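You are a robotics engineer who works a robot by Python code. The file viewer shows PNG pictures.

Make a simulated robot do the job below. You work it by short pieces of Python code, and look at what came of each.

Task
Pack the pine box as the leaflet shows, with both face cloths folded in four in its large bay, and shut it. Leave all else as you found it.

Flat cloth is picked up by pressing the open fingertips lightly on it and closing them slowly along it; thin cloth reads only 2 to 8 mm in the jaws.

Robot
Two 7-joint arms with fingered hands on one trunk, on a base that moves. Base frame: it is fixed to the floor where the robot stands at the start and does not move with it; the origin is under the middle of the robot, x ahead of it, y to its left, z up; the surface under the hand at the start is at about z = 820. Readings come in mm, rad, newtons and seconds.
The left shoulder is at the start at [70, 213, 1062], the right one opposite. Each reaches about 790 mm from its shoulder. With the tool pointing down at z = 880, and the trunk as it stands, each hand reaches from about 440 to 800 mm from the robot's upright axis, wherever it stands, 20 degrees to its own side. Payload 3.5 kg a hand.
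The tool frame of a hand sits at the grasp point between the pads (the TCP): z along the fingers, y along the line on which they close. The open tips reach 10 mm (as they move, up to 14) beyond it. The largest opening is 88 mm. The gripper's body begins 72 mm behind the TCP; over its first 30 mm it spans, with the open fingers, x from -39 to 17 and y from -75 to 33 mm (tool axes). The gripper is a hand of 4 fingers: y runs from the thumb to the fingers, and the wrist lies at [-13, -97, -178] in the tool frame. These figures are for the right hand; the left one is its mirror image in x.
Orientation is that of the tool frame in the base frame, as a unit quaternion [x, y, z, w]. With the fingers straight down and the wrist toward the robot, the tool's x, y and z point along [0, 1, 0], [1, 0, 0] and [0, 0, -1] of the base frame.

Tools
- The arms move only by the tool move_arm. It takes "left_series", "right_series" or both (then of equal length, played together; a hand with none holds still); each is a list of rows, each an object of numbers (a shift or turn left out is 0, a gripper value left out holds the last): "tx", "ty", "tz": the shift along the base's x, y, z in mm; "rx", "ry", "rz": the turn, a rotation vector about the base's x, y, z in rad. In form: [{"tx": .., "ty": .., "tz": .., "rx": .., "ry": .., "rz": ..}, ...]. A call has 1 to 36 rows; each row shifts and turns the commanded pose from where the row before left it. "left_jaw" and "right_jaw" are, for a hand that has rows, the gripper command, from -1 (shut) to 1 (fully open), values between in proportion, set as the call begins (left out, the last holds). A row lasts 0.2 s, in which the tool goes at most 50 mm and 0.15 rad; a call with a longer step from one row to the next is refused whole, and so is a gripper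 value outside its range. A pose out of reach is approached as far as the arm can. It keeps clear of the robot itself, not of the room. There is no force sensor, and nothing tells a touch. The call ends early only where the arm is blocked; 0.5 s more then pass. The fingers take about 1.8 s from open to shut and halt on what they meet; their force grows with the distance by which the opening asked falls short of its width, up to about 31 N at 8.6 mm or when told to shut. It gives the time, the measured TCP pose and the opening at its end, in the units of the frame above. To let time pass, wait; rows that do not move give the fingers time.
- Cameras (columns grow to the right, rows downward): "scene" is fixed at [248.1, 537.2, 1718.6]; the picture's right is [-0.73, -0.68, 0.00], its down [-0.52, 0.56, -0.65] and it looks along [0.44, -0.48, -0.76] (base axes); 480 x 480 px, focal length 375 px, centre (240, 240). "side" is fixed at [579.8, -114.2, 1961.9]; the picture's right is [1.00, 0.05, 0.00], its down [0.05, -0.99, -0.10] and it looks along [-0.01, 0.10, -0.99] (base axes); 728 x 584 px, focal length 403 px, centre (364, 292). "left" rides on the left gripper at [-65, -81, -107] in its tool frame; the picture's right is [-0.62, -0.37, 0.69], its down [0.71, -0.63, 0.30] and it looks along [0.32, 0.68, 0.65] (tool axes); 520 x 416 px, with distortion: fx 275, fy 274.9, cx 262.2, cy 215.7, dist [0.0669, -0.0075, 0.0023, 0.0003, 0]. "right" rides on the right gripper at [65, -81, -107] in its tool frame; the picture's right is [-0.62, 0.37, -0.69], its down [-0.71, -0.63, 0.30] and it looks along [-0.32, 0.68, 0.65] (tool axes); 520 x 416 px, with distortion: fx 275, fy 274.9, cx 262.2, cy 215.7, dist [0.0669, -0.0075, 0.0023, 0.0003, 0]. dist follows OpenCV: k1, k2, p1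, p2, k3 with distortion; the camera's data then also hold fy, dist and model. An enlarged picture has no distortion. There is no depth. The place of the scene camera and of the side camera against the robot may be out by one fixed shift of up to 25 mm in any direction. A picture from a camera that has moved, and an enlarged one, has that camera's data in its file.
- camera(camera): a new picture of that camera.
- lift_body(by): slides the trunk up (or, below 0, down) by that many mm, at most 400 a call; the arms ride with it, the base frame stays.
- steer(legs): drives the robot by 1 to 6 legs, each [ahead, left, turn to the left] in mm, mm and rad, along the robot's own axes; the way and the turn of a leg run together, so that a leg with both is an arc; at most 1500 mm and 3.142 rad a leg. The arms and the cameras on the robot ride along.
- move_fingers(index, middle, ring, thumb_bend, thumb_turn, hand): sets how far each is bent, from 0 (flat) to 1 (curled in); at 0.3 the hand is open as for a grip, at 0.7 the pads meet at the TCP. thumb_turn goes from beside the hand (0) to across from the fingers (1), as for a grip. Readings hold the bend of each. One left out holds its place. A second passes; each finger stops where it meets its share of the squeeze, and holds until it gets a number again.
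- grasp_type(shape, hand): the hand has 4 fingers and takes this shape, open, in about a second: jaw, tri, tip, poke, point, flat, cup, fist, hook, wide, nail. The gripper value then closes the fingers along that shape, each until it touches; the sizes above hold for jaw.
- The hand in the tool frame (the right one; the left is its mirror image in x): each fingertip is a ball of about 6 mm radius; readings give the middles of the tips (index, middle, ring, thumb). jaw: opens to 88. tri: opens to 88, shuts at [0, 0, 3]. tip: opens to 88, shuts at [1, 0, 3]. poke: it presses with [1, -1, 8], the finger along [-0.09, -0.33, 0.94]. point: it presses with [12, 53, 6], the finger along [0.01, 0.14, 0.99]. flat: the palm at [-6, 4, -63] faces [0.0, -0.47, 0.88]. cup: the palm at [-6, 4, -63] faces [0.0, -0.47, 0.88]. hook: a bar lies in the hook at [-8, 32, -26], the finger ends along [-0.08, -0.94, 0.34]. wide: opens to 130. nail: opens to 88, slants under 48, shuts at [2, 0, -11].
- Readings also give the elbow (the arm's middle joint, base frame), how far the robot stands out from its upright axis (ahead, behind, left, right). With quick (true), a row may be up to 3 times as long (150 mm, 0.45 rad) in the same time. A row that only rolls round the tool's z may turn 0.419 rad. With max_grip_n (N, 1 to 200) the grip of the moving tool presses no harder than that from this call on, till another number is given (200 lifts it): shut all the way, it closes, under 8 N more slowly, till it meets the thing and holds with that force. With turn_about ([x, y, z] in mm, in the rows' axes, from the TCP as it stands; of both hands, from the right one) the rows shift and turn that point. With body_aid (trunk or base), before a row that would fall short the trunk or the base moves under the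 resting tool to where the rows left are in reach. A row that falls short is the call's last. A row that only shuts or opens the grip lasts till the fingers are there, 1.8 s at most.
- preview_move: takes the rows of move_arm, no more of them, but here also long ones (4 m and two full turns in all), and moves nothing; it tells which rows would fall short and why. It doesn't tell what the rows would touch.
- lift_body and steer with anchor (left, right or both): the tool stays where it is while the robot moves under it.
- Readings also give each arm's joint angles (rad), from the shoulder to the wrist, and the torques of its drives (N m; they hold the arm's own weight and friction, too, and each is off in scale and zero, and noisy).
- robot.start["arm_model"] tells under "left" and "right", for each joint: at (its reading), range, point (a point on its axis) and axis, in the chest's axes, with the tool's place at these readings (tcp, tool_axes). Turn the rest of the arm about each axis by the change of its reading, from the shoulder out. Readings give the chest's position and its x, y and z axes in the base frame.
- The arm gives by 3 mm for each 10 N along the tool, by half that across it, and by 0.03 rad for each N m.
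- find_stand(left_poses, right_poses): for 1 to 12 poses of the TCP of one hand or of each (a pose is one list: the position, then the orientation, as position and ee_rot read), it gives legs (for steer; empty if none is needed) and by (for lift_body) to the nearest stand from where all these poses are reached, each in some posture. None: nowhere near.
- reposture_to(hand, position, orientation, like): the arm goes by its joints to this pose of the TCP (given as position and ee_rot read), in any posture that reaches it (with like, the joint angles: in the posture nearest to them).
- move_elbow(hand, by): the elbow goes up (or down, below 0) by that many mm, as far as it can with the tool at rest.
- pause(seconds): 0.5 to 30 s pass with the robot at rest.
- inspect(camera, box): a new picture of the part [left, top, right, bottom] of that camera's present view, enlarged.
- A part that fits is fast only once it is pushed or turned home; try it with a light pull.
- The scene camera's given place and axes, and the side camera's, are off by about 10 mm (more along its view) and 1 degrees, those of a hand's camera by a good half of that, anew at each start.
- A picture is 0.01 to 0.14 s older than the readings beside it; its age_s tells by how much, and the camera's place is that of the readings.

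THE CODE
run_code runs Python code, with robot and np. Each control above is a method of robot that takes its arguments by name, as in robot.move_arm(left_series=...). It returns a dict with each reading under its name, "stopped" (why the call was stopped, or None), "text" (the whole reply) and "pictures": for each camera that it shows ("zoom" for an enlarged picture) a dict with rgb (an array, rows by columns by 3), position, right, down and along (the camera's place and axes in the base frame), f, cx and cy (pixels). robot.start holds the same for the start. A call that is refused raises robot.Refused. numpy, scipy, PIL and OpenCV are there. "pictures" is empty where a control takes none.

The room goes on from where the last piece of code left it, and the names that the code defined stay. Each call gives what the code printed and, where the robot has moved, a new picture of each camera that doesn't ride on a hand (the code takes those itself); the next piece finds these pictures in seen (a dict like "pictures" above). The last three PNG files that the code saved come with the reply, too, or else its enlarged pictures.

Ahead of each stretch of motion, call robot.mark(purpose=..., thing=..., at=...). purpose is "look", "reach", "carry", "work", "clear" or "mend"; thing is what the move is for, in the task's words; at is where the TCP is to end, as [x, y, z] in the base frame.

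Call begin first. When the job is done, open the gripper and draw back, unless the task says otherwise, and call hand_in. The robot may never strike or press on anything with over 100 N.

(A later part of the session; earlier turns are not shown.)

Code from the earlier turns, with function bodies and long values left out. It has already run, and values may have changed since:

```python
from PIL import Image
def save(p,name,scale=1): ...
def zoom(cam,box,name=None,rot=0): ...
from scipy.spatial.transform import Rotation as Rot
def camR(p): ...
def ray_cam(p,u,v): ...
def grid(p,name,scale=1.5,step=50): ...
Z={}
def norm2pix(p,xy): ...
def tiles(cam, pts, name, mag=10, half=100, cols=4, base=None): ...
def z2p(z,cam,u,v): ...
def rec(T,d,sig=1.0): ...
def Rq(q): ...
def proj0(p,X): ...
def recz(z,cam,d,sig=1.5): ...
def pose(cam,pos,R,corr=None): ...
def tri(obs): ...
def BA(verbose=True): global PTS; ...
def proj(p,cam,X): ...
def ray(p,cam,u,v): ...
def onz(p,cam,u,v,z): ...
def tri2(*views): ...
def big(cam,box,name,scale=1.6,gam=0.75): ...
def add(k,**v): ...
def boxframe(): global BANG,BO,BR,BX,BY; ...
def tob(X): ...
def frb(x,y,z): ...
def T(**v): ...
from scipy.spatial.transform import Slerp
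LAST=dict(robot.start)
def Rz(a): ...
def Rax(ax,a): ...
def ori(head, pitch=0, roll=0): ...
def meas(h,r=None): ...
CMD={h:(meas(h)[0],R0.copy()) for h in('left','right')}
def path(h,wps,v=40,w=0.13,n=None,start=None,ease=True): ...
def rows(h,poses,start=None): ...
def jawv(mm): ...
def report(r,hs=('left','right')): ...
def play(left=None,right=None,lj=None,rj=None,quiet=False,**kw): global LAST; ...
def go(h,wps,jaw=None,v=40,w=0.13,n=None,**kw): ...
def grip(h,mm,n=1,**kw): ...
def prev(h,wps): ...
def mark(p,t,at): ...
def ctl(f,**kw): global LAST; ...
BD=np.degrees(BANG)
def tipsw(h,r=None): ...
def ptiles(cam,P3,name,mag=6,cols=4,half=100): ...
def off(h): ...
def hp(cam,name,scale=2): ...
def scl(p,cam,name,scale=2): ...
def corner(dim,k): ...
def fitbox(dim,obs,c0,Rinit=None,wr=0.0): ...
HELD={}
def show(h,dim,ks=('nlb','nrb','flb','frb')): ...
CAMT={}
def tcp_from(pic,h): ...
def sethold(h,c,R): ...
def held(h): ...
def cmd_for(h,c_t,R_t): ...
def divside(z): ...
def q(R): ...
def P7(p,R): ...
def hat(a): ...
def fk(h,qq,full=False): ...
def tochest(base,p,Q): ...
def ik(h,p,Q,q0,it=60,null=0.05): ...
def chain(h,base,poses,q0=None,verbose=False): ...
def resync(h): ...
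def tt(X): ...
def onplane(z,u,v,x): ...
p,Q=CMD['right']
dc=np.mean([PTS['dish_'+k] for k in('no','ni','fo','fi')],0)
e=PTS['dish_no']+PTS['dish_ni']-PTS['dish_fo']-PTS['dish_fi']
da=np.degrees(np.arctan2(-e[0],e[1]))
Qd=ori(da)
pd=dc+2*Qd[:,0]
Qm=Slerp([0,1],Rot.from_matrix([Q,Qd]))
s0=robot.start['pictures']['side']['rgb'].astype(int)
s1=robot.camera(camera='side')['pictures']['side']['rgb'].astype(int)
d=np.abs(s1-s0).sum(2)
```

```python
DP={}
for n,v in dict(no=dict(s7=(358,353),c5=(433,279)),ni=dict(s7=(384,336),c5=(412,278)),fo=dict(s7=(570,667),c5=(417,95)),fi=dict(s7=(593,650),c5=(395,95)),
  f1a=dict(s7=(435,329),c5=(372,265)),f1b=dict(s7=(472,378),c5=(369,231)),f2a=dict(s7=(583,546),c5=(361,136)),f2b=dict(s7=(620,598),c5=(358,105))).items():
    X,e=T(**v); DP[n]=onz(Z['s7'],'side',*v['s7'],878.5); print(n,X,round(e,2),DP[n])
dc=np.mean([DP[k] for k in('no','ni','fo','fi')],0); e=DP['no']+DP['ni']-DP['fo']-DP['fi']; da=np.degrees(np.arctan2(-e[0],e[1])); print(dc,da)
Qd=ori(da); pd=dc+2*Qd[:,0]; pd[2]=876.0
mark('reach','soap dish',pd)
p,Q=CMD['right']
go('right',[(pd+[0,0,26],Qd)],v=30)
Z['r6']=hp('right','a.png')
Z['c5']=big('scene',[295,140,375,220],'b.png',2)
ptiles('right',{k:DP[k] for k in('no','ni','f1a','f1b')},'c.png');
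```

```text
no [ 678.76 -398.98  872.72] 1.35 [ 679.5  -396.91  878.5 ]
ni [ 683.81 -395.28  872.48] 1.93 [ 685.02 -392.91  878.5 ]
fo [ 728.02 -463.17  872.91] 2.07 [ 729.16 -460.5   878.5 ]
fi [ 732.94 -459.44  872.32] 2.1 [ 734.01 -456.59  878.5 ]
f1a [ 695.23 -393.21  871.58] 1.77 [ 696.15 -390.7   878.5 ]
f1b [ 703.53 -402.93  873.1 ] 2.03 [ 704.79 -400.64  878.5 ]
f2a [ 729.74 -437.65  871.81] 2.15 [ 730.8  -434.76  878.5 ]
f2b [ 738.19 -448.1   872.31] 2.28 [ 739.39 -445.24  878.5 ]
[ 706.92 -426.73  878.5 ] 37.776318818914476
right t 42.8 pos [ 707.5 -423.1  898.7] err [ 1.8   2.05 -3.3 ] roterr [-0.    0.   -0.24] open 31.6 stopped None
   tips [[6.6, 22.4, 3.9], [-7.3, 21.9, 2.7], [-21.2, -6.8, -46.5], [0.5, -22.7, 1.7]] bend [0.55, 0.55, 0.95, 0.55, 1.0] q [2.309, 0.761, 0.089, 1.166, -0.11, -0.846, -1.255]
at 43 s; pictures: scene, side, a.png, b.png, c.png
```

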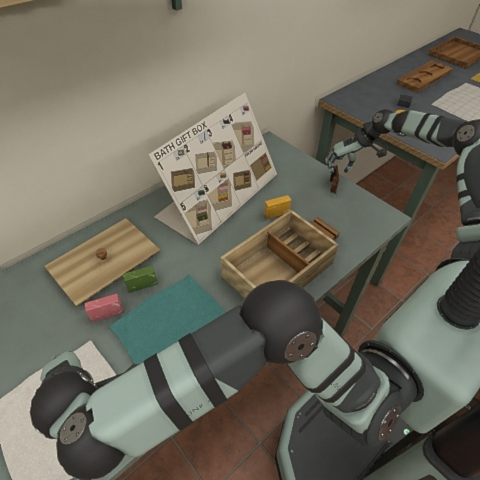

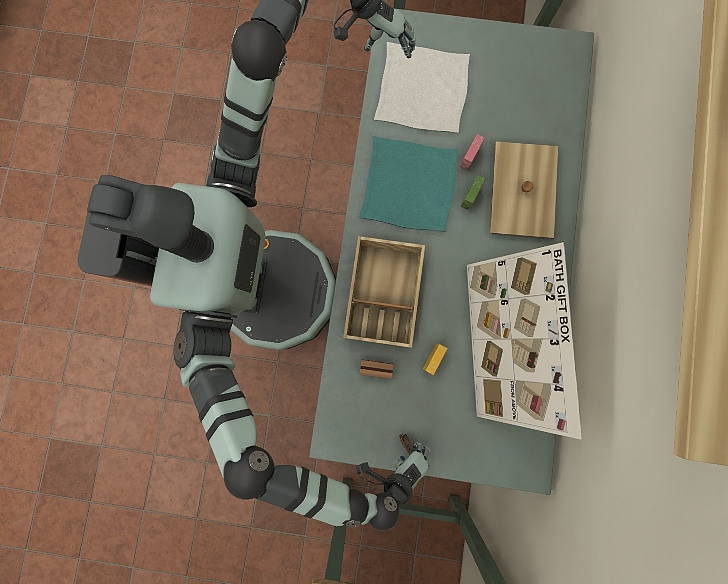

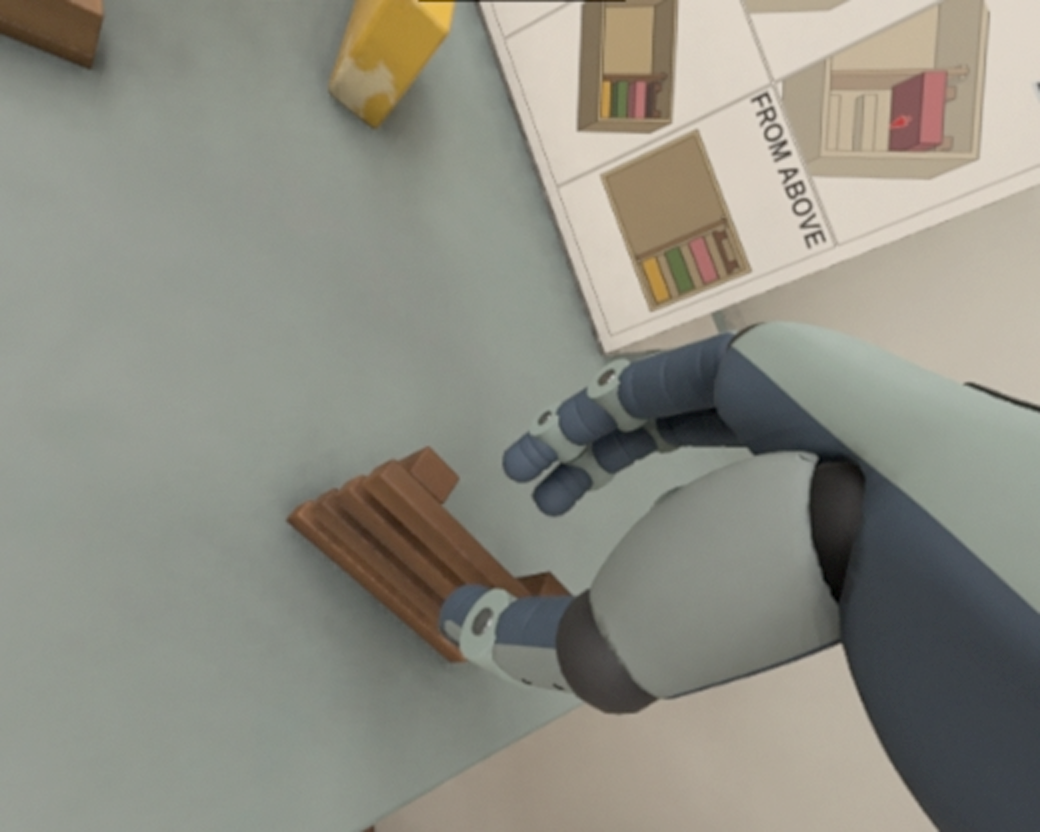

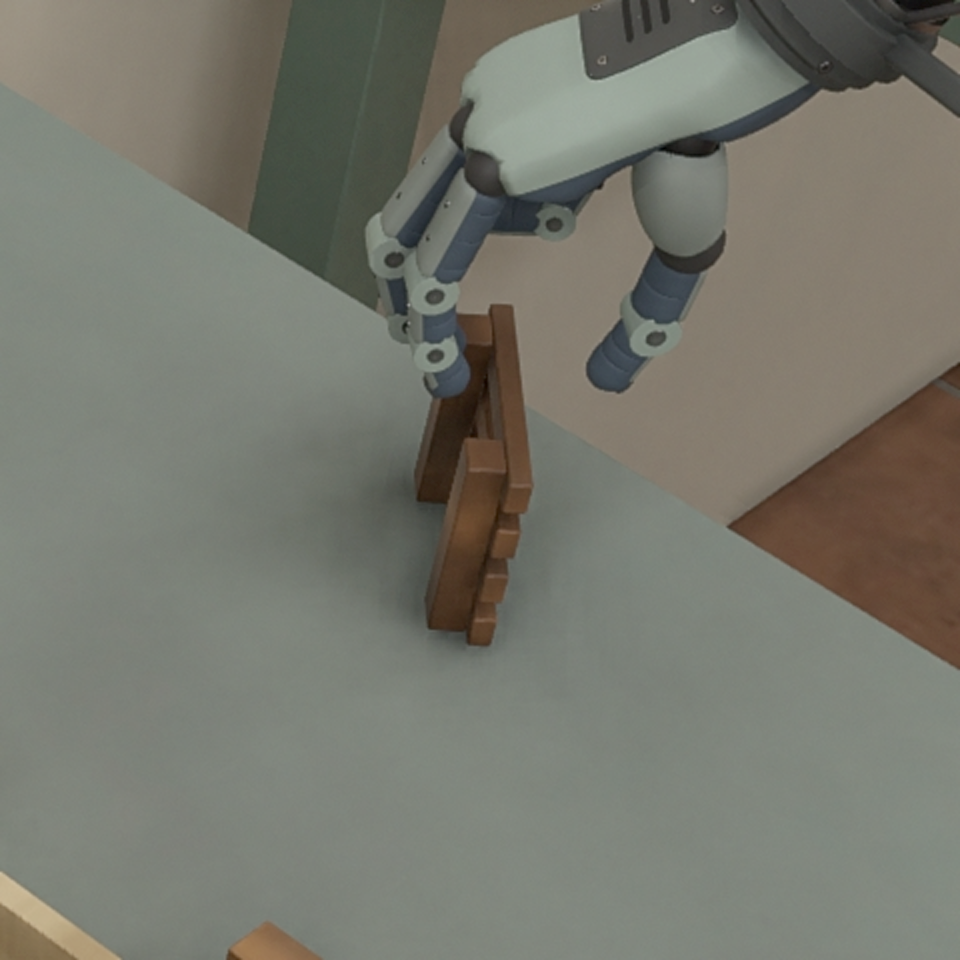

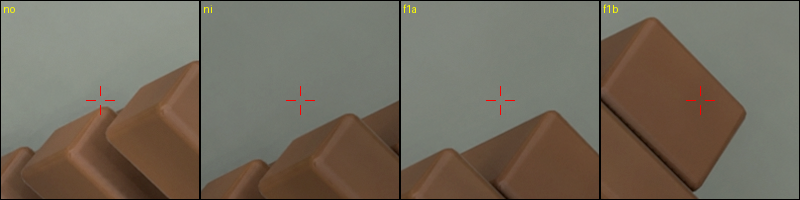

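```python
Z['s7']=big('side',[368,410,448,474],'a.png',1.3)
Z['r7']=big('right',[135,205,295,333],'b.png',2)
for n,v in dict(f1a=dict(r6=(428,446),c5=(468,472)),f1b=dict(r6=(459,478),c5=(466,439)),nob=dict(r6=(287,520),c5=(490,646))).items(): print(n,*T(**v))
for n,uv in dict(no=(532,486),ni=(510,485),fo=(513,306),fi=(491,305),f1a=(468,472),f1b=(466,439)).items(): print(n,onz(Z['c5'],'scene',*uv,878.5))
```

```text
f1a [ 701.94 -392.33  878.96] 0.5517674383683563
f1b [ 709.83 -402.81  879.54] 0.8165946099888047
nob [ 685.17 -398.7   821.06] 0.2177986881858937
no [ 686.65 -400.73  878.5 ]
ni [ 691.27 -396.82  878.5 ]
fo [ 735.49 -463.68  878.5 ]
fi [ 740.31 -459.62  878.5 ]
f1a [ 702.8 -393.3  878.5]
f1b [ 711.3  -404.73  878.5 ]
at 43 s; pictures: a.png, b.png
```

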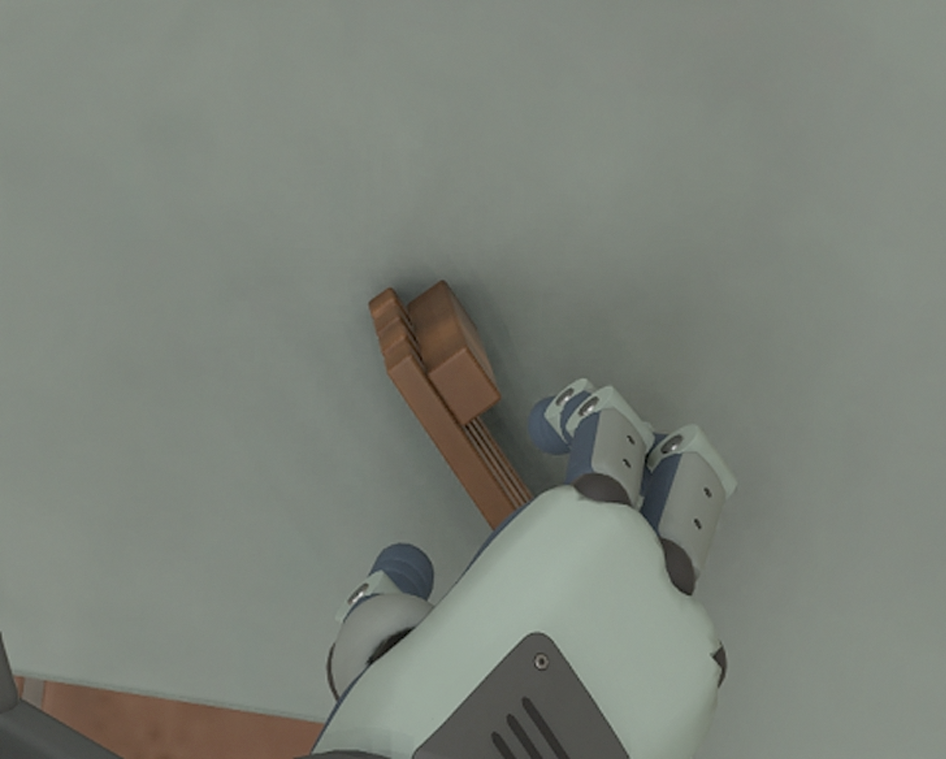

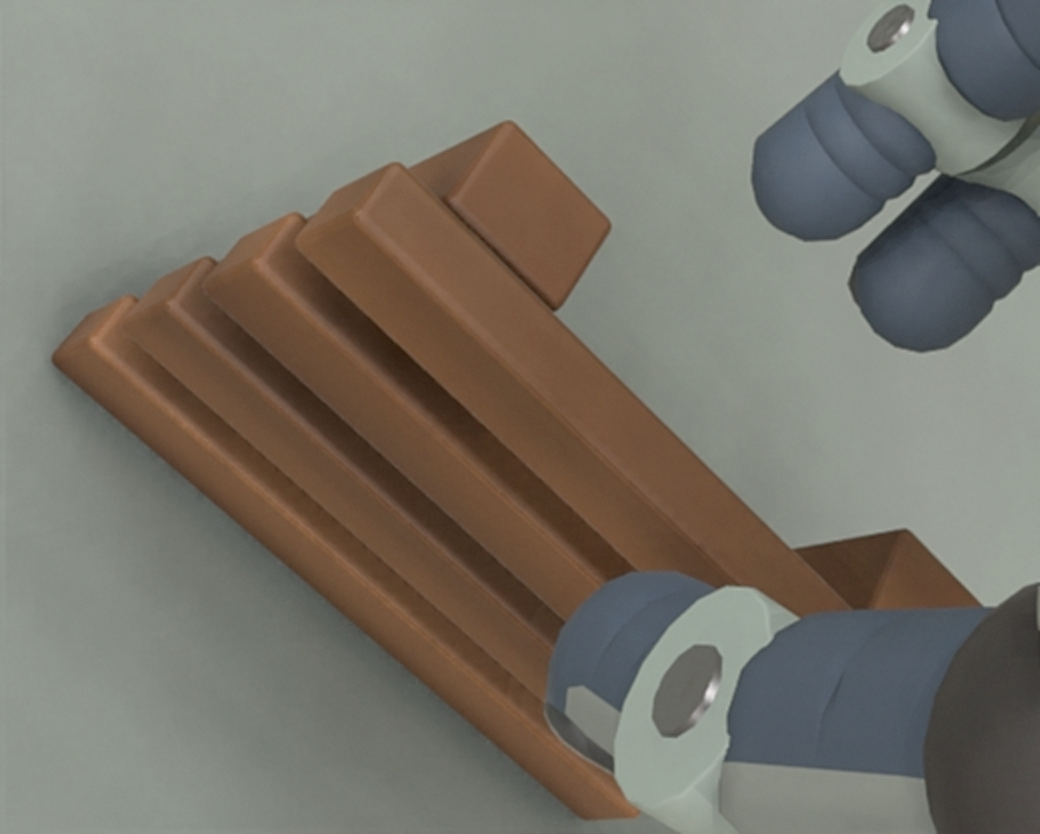

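```python
for h in('left','right'): CAMT[h]=(np.array([65*(1 if h=='right' else -1),-81.3,-107.4]),CAMT[h][1])
def campose(h): return tcp_from(robot.camera(camera=h)['pictures'][h],h)
o=(campose('right')[0]+meas('right')[0])/2-CMD['right'][0]; print('offset',o)
dc=np.array([713.0,-430.0,878.5]); pd=dc+2*Qd[:,0]; pd[2]=875.8; o=np.clip(o,-2.3,2.3)*0.85
mark('reach','soap dish',pd)
go('right',[(pd-o+[0,0,14],Qd),(pd-o,Qd)],v=12)
Z['r7']=big('right',[135,185,315,330],'a.png',1.5)
Z['c5']=big('scene',[295,140,375,220],'b.png',1.6)
```

```text
offset [ 1.67  2.25 -3.42]
right t 44.2 pos [ 712.  -430.7  876.3] err [ 1.65 -0.37 -1.46] roterr [ 0.05  0.1  -0.24] open 31.6 stopped None
   tips [[6.6, 22.4, 3.9], [-7.3, 21.9, 2.7], [-21.2, -6.8, -46.5], [0.5, -22.7, 1.7]] bend [0.55, 0.55, 0.95, 0.55, 1.0] q [2.224, 0.773, 0.117, 1.117, -0.14, -0.834, -1.262]
at 44 s; pictures: scene, side, a.png, b.png
```

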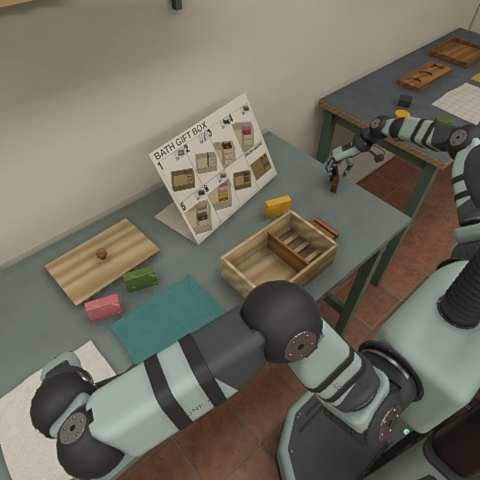

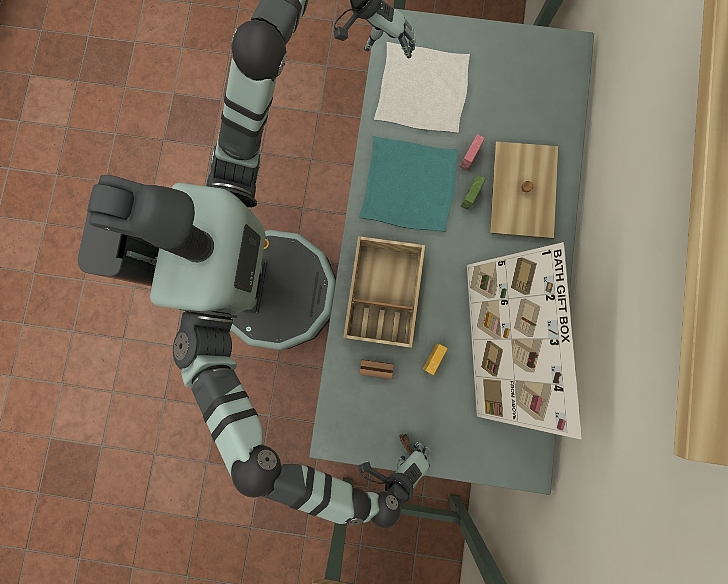

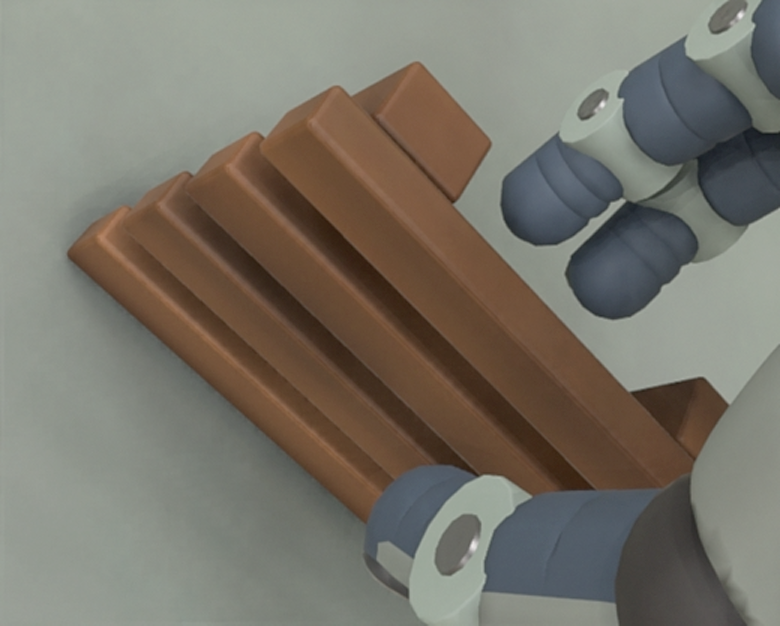

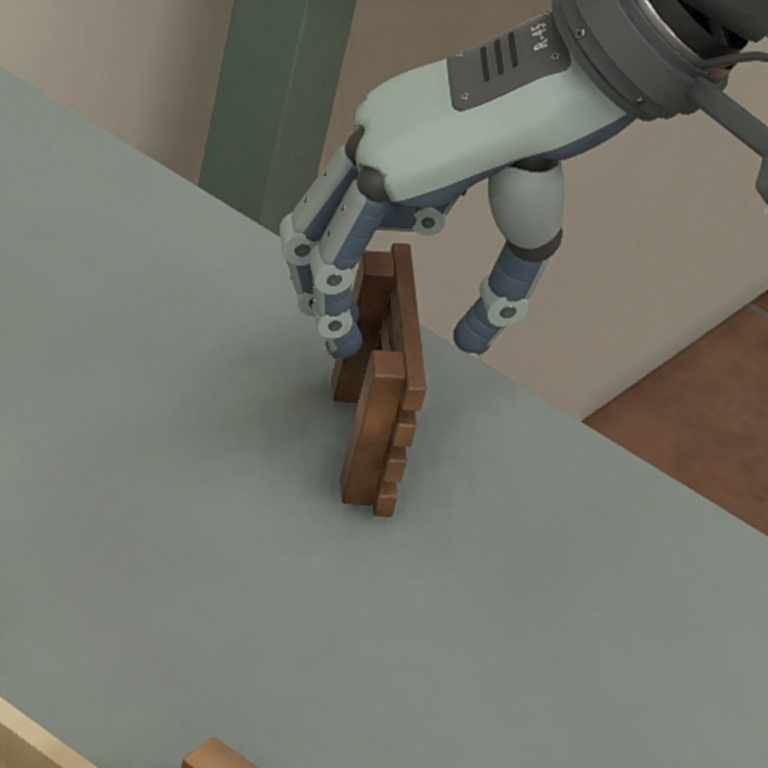

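```python
for n,v in dict(f1a=dict(r7=(417,62),c5=(375,378)),f1b=dict(r7=(492,143),c5=(373,352)),no=dict(r7=(310,122),c5=(425,389)),no_low=dict(r7=(261,150),c5=(421,410)),idx=dict(r7=(543,202),c5=(345,341)),th=dict(r7=(420,520),c5=(472,336))).items(): print(n,*T(**v))
print(tipsw('right'))
```

```text
f1a [ 701.69 -391.61  879.91] 0.07660772212131761
f1b [ 709.7  -401.99  880.42] 0.2358922266203585
no [ 685.22 -397.88  880.49] 0.4463117248010518
no_low [ 684.82 -398.1   871.33] 0.2930319452714553
idx [ 724.22 -408.69  872.61] 0.5214887759823719
th [ 692.1  -439.96  874.42] 0.9284835093598754
[array([ 725.73, -411.82,  872.39]), array([ 733.81, -423.14,  873.57]), array([ 719.61, -451.7 ,  922.77]), array([ 693.69, -444.13,  874.62])]
at 44 s; pictures: none, as the robot has not moved
```

```python
r=ctl('move_fingers',hand='right',index=0.705,middle=0.692,thumb_bend=0.705); report(r,['right'])
Z['r7']=big('right',[135,185,315,330],'a.png',1.5)
Z['c5']=big('scene',[295,140,375,220],'b.png',1.6)
```

```text
right t 45.5 pos [ 712.2 -431.   876.3] err [ 1.85 -0.67 -1.46] roterr [ 0.    0.   -0.34] open 1.5 stopped None
   tips [[4.9, 6.7, 4.1], [-10.2, 5.4, 3.2], [-21.2, -6.8, -46.5], [-0.1, -9.2, 3.6]] bend [0.68, 0.7, 0.95, 0.7, 1.0] q [2.222, 0.773, 0.119, 1.114, -0.14, -0.836, -1.262]
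at 45 s; pictures: scene, side, a.png, b.png
```

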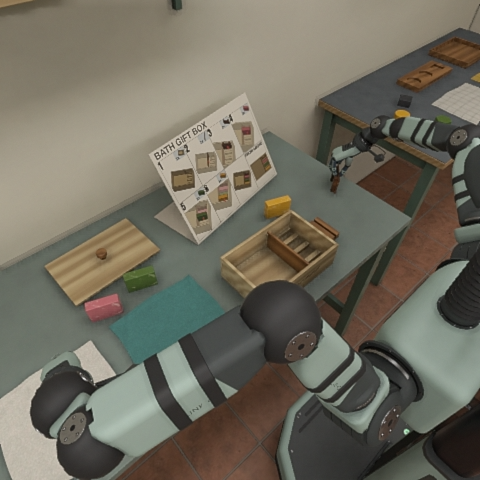

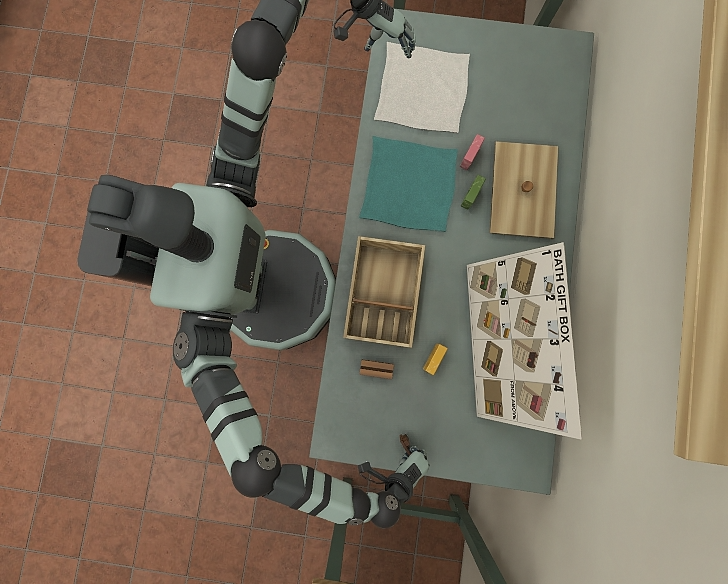

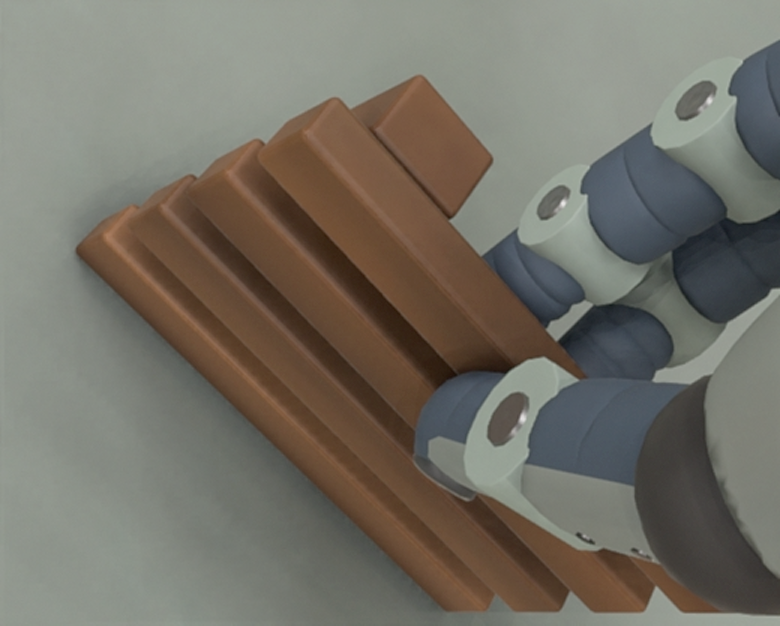

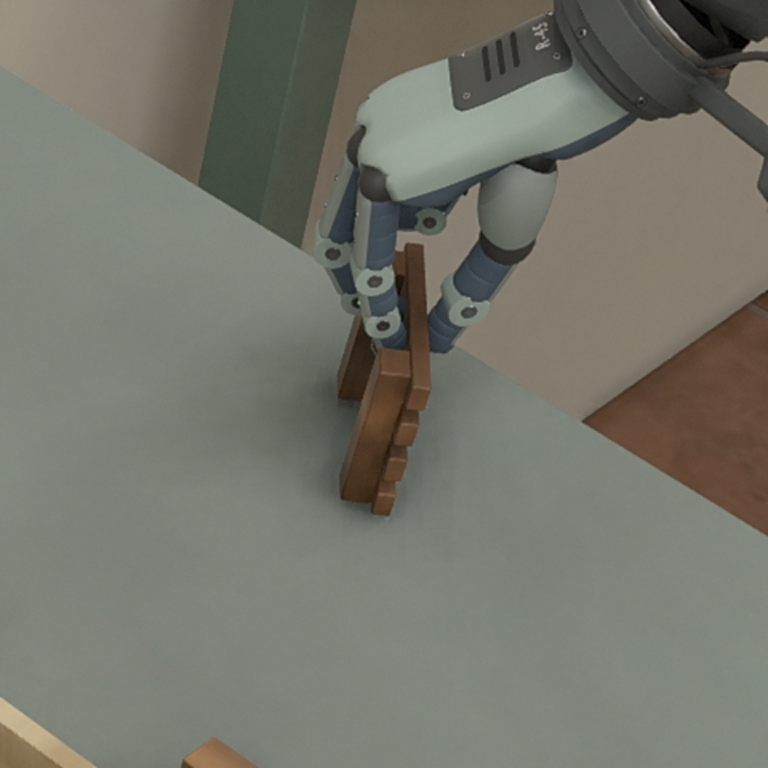

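```python
p,Q=CMD['right']; Qb=ori(BD+3)
tg=frb(52,-82.5,972)
mark('carry','soap dish',frb(49,-82.5,884))
go('right',[(p+[0,0,25],Q),(p+[-5,70,85],ori(da-10)),(tg+[5,-90,6],ori(BD+12)),(tg,Qb)],v=36)
Z['r7']=big('right',[120,185,340,360],'a.png',1.8)
Z['c5']=big('scene',[255,170,335,250],'b.png',1.8)
Z['s7']=big('side',[360,290,440,354],'c.png',1.3)
```

```text
right t 49.0 pos [668.7 -99.3 971.8] err [ 2.16  0.35 -0.2 ] roterr [-0.16  0.16  0.18] open 1.2 stopped None
   tips [[5.6, 7.4, 4.4], [-9.1, 7.5, 2.7], [-21.2, -6.8, -46.5], [-0.3, -7.8, 2.5]] bend [0.68, 0.69, 0.95, 0.7, 1.0] q [2.71, 0.136, 0.55, 1.976, 0.513, -0.147, 0.04]
at 49 s; pictures: scene, side, a.png, b.png, c.png
```

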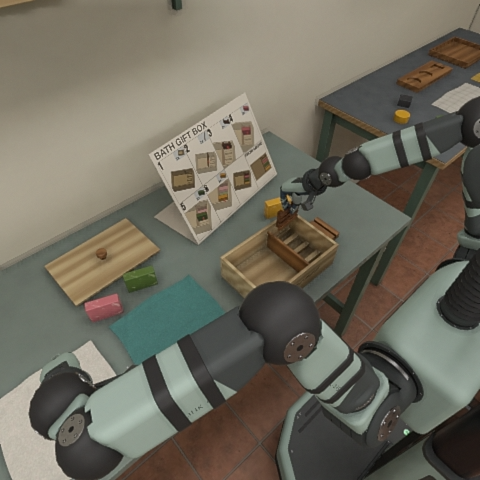

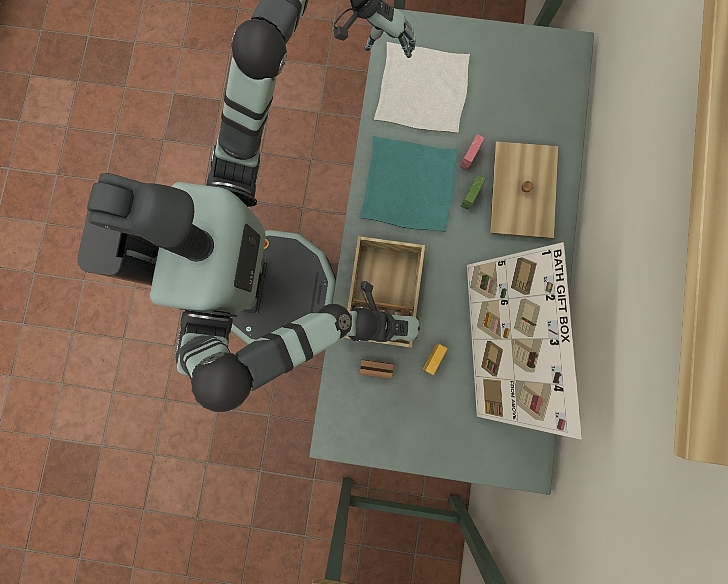

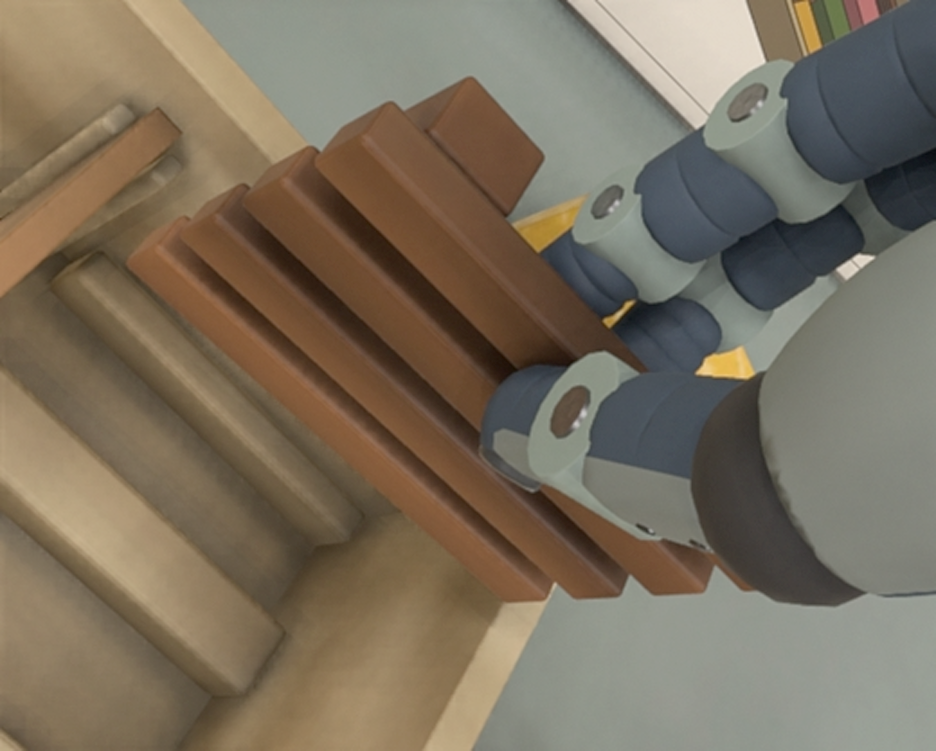

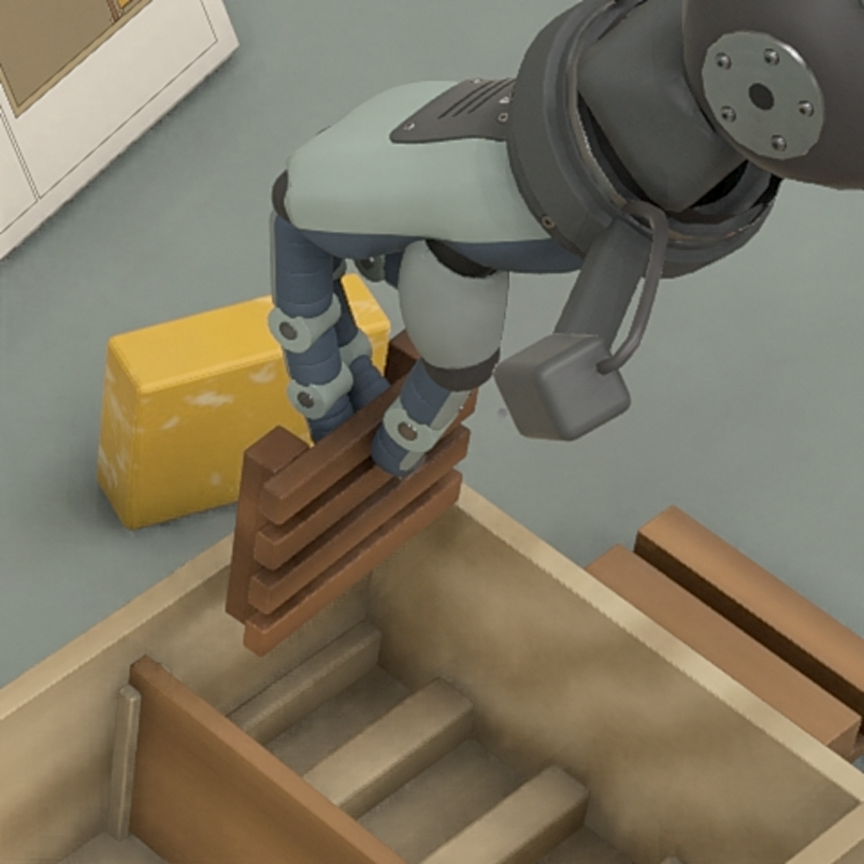

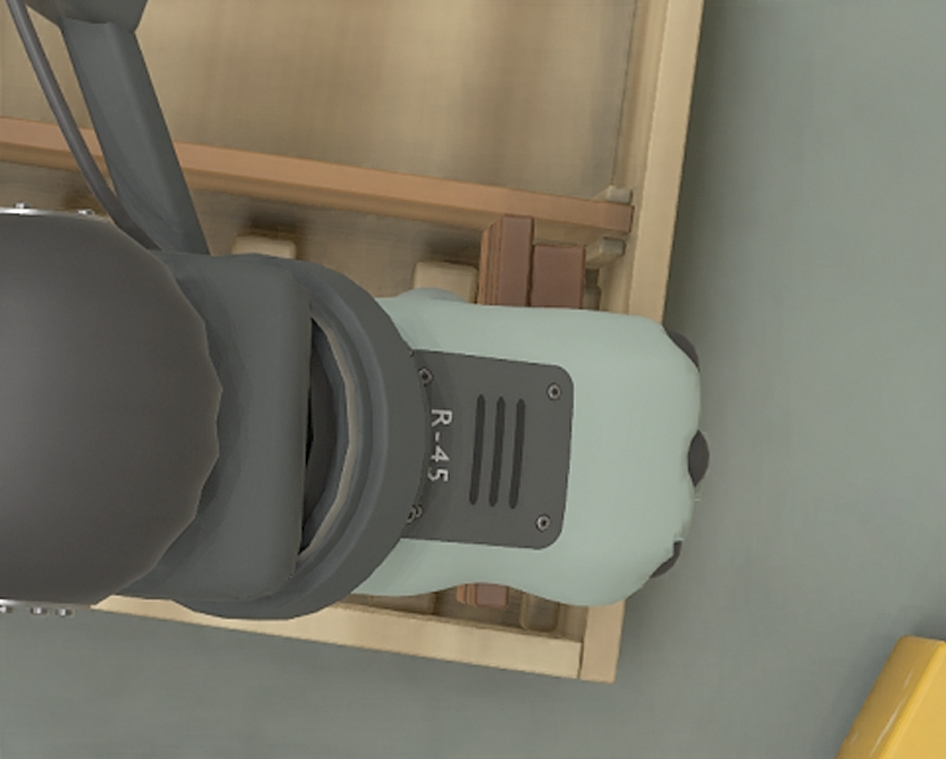

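```python
DS=(6,80.3,58.5)
c,R=fitbox(DS,dict(r7=dict(nlt=(362,133),flt=(391,101),nlb=(127,262),nrb=(503,601)),c5=dict(nlt=(277,503),flt=(262,486),nlb=(258,656),nrb=(459,500)),
  s7=dict(nlt=(504,216),flt=(534,217),nlb=(482,231),nrt=(478,604),frt=(506,606),nrb=(457,601))),frb(52,-82,945))
sethold('right',c,R); show('right',DS,('nlb','nrb','nlt','nrt')); print(HELD['right'])
T9=ptiles('side',{k:PTS[k] for k in('box_nl','box_fl','box_fr')},'a.png',mag=14,cols=3)
```

```text
centre [668.53 -99.68 945.06] box [ 53.99 -82.36 945.06] rot(box axes,deg) [-0.36  0.08  3.51] res [0.23 0.36 0.32 0.62 0.9  0.66 1.   0.22 0.36 0.08 0.39 0.17 0.09 0.39]
held centre [ 53.99 -82.36 945.06] rot [-0.36  0.08  3.51] [[48.5, -42.7, 915.6], [53.4, -122.8, 916.1], [48.6, -42.3, 974.1], [53.5, -122.4, 974.6]]
(array([ 0.04,  1.99, 26.94]), array([[ 0.01,  1.  ,  0.01],
       [ 1.  , -0.01,  0.  ],
       [ 0.  ,  0.01, -1.  ]]))
at 49 s; pictures: a.png
```

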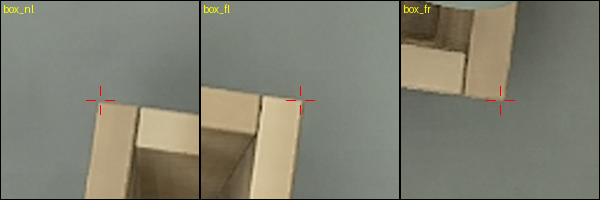

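```python
def lean_pose(h,dim,xA,y,zA,th):
    # th>0: top leans toward the robot; A is the lower edge on the side it leans to (for th<0 the far one)
    R=BR@Rax([0,1,0],-th); s=1 if th>=0 else -1
    return cmd_for(h,frb(xA,y,zA)+R@[s*dim[0]/2,0,dim[2]/2],R)
wp=[lean_pose('right',DS,52.5,-83.5,895,4),lean_pose('right',DS,54.3,-84,862,11),lean_pose('right',DS,54.6,-84,848,11)]
a=path('right',wp,v=20,w=0.07)
b=[lean_pose('right',DS,x,-84,z,11) for x,z in((54.8,841),(55.2,834.5),(55.4,830))]
play(right=a+b)
Z['r7']=big('right',[100,150,340,342],'a.png',1.8)
Z['c5']=big('scene',[255,185,335,265],'b.png',1.8)
Z['s7']=big('side',[360,290,440,354],'c.png',1.3)
print(LAST['right_joint torques'])
```

```text
right t 51.0 pos [ 660.5 -100.9  884.5] err [ 0.45 -0.1  -0.83] roterr [-0.05 -0.02  0.22] open 1.2 stopped None
   tips [[5.6, 7.4, 4.4], [-9.1, 7.5, 2.7], [-21.2, -6.8, -46.5], [-1.5, -7.6, 2.3]] bend [0.68, 0.69, 0.95, 0.7, 1.0] q [2.527, 0.005, 0.515, 2.182, 0.565, 0.415, 0.319]
[9.5, 2.11, 1.87, -2.33, 0.26, 0.56, 0.06]
at 51 s; pictures: scene, side, a.png, b.png, c.png
```

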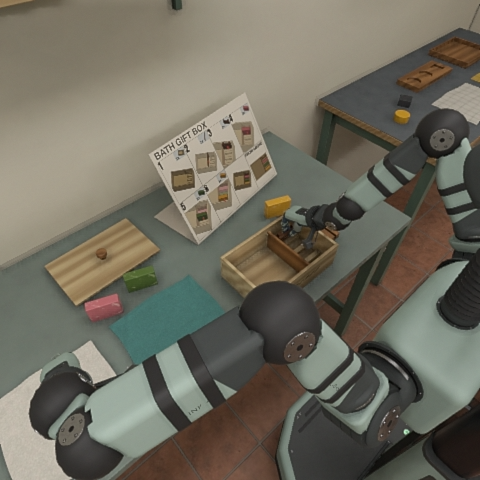

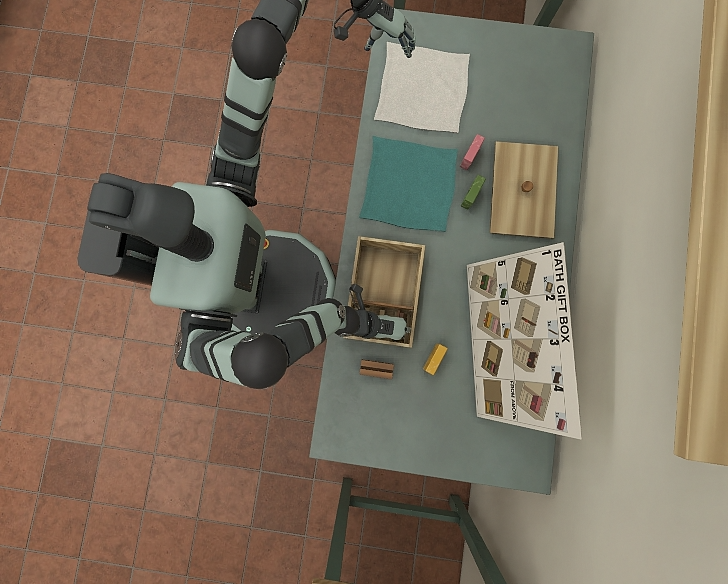

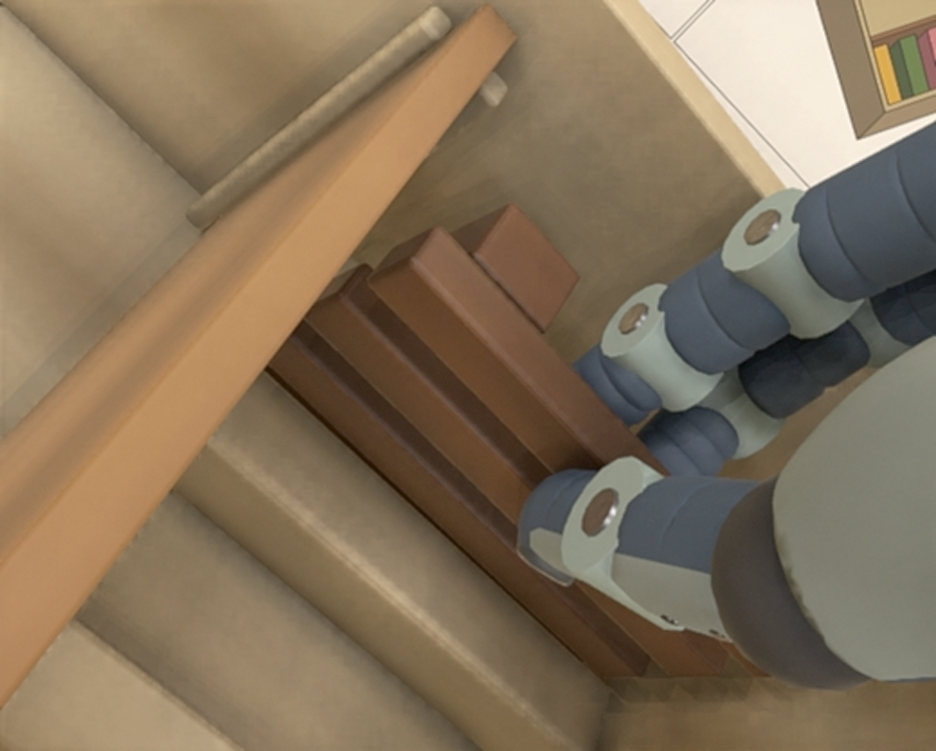

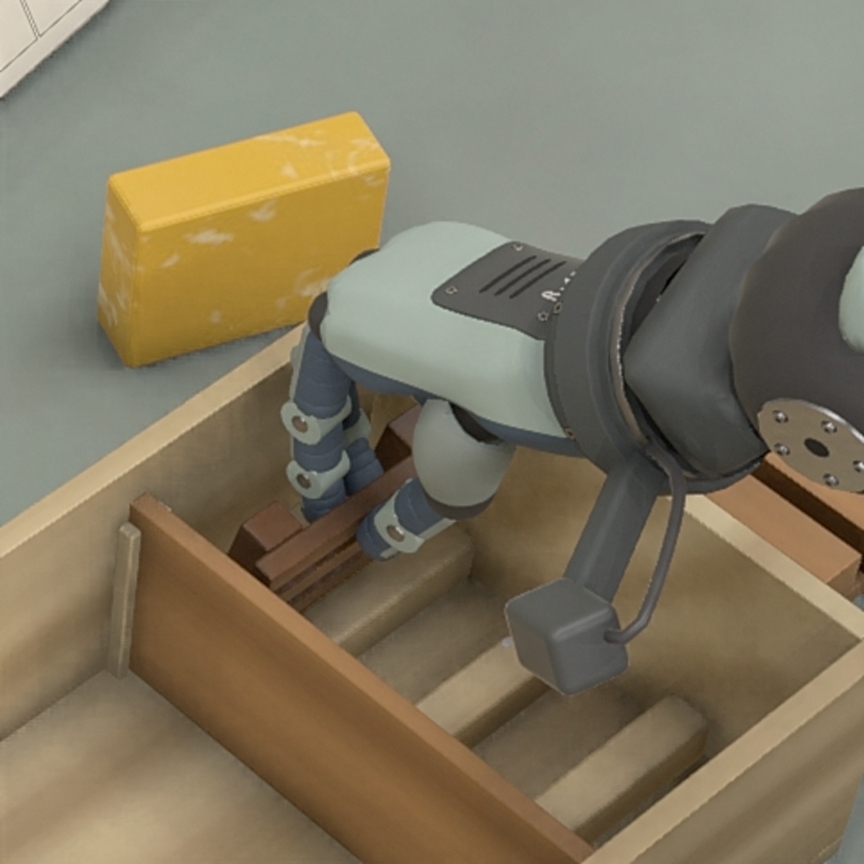

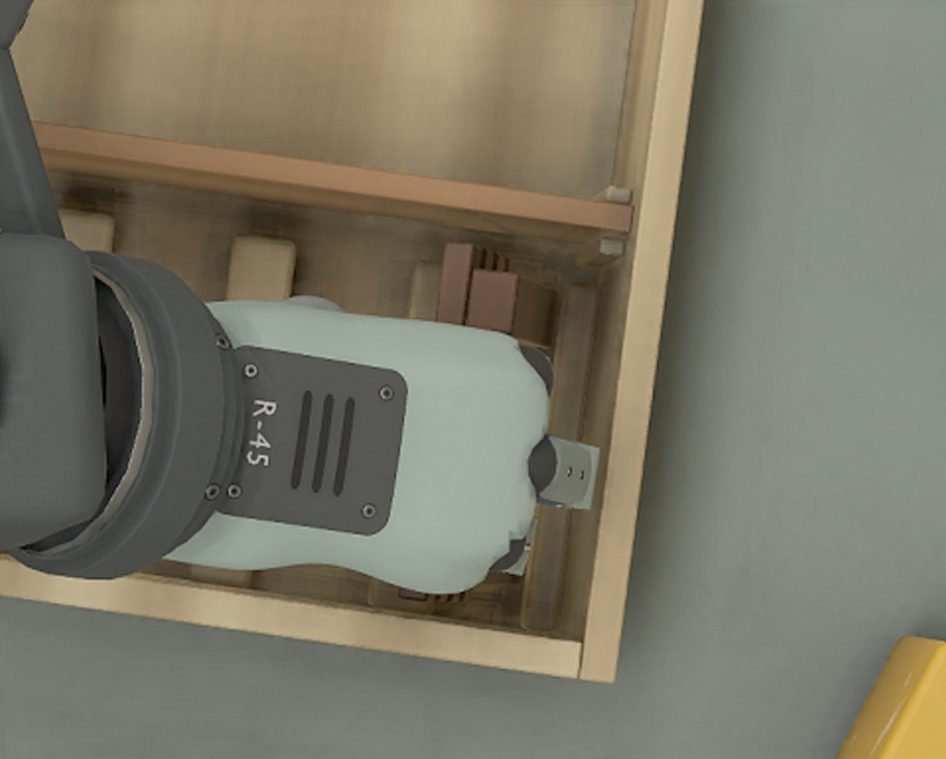

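```python
c,R=fitbox(DS,dict(r7=dict(nlt=(412,255),flt=(440,226)),c5=dict(nlt=(268,578),flt=(255,563)),s7=dict(nlt=(446,240),flt=(474,243),nrt=(399,597),frt=(426,601))),held('right')[0],Rinit=held('right')[1],wr=15)
print([(k,tob(c+R@corner(DS,k)).round(1).tolist()) for k in('nlb','nrb')])
p,Q=CMD['right']
mark('clear','soap dish',p+[-10,0,60])
r=ctl('move_fingers',hand='right',index=0.66,middle=0.67,thumb_bend=0.60)
play(right=[(p-Q[:,2]*4,Q),(p-Q[:,2]*10,Q),(p-Q[:,2]*20,Q),(p-Q[:,2]*20+[0,0,20],Q),(p-Q[:,2]*20+[0,0,32],Q)])
Z['c5']=big('scene',[255,185,335,265],'b.png',1.8)
Z['r7']=big('right',[100,150,340,342],'a.png',1.8)
```

```text
centre [ 665.63 -101.16  859.41] box [ 51.22 -84.08 859.41] rot(box axes,deg) [ -0.11 -11.    -0.  ] res [0.19 0.23 0.68 0.12 0.42 0.19 0.33 0.34]
[('nlb', [53.9, -44.0, 830.0]), ('nrb', [53.8, -124.3, 830.2])]
right t 53.5 pos [656.9 -98.5 937. ] err [0.7  2.1  0.04] roterr [-0.29 -0.09  0.2 ] open 13.8 stopped None
   tips [[6.4, 9.7, 3.3], [-8.6, 8.4, 2.9], [-21.2, -6.8, -46.5], [-3.6, -18.1, 2.0]] bend [0.67, 0.67, 0.95, 0.6, 1.0] q [2.684, 0.056, 0.555, 2.192, 0.571, 0.257, 0.283]
at 53 s; pictures: scene, side, b.png, a.png
```

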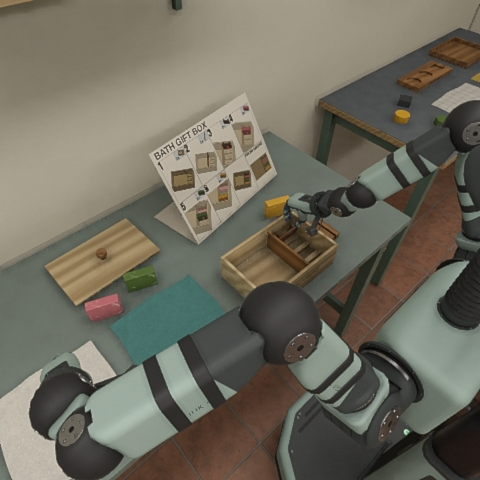

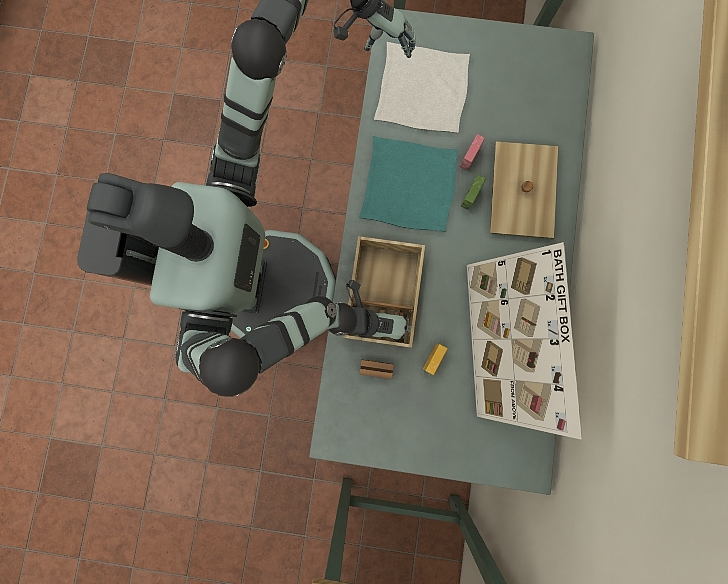

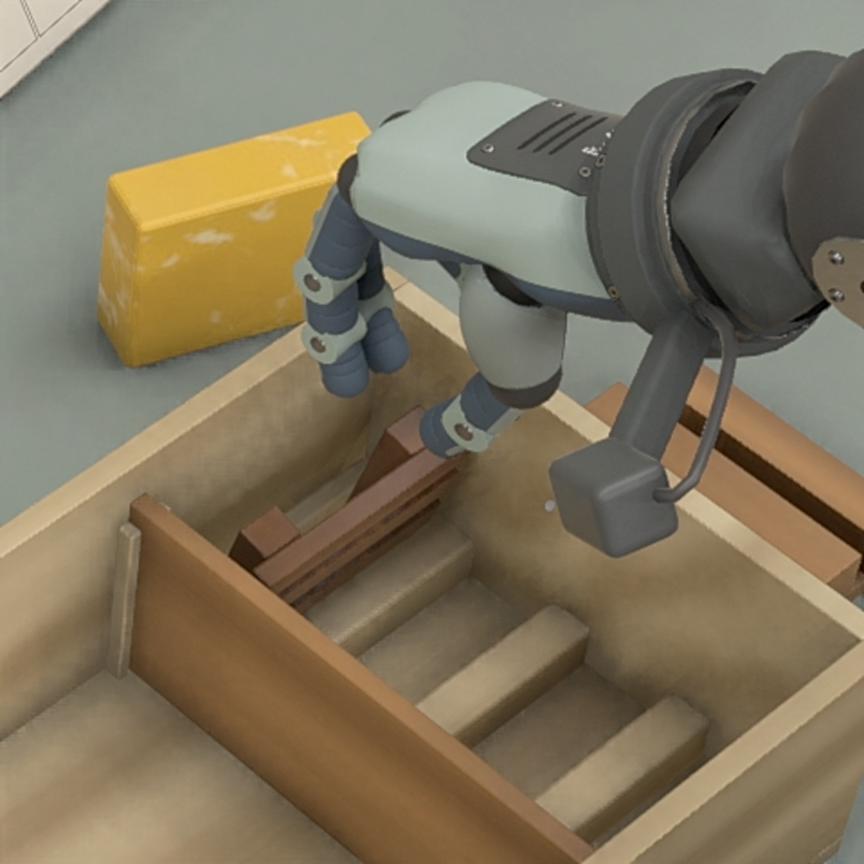

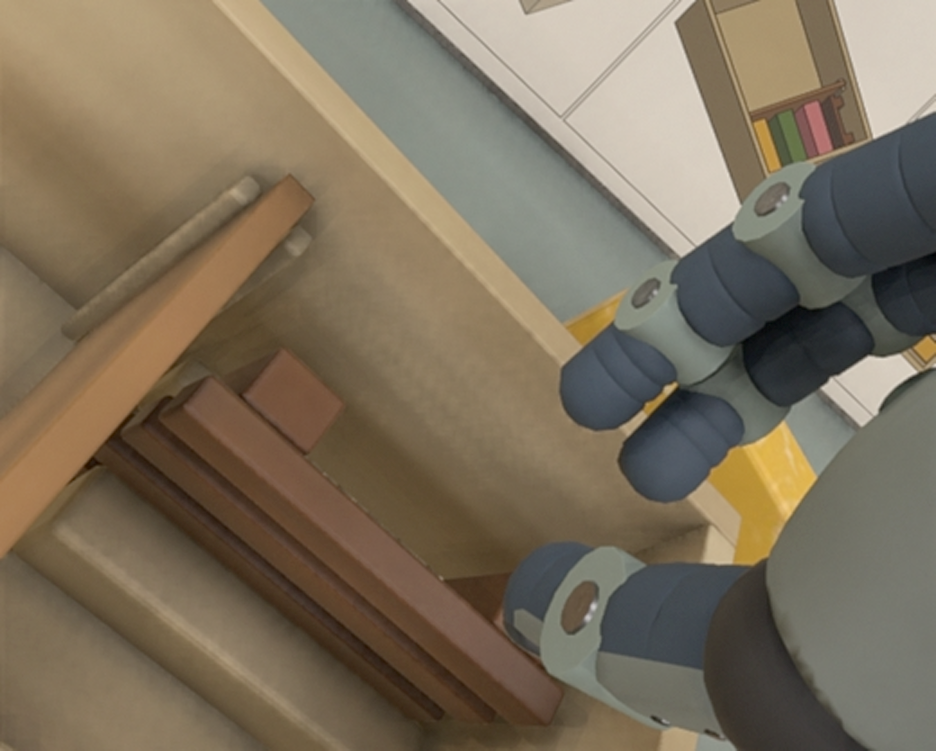

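```python
Z['s7']=big('side',[360,290,440,354],'c.png',1.3)
c,R=fitbox(DS,dict(r7=dict(nlt=(184,407),flt=(211,376),nrt=(546,724),frt=(565,690)),c5=dict(nlt=(266,585),flt=(253,570))),c,Rinit=R,wr=3)
print([(k,tob(c+R@corner(DS,k)).round(1).tolist()) for k in('nlb','nrb','nlt','nrt')])
print(tob(T(r7=(284,348),c5=(242,527))[0]),tob(T(r7=(345,404),c5=(276,507))[0]))
```

```text
centre [ 667.4  -100.01  856.17] box [ 52.89 -82.78 856.17] rot(box axes,deg) [  1.01 -13.79   0.27] res [0.49 0.48 0.18 0.18 0.62 0.23]
[('nlb', [56.7, -42.1, 827.7]), ('nrb', [57.2, -122.4, 826.4]), ('nlt', [42.7, -43.2, 884.5]), ('nrt', [43.3, -123.5, 883.2])]
[ 57.86 -48.29 890.33] [ 57.92 -61.14 889.65]
at 53 s; pictures: c.png
```

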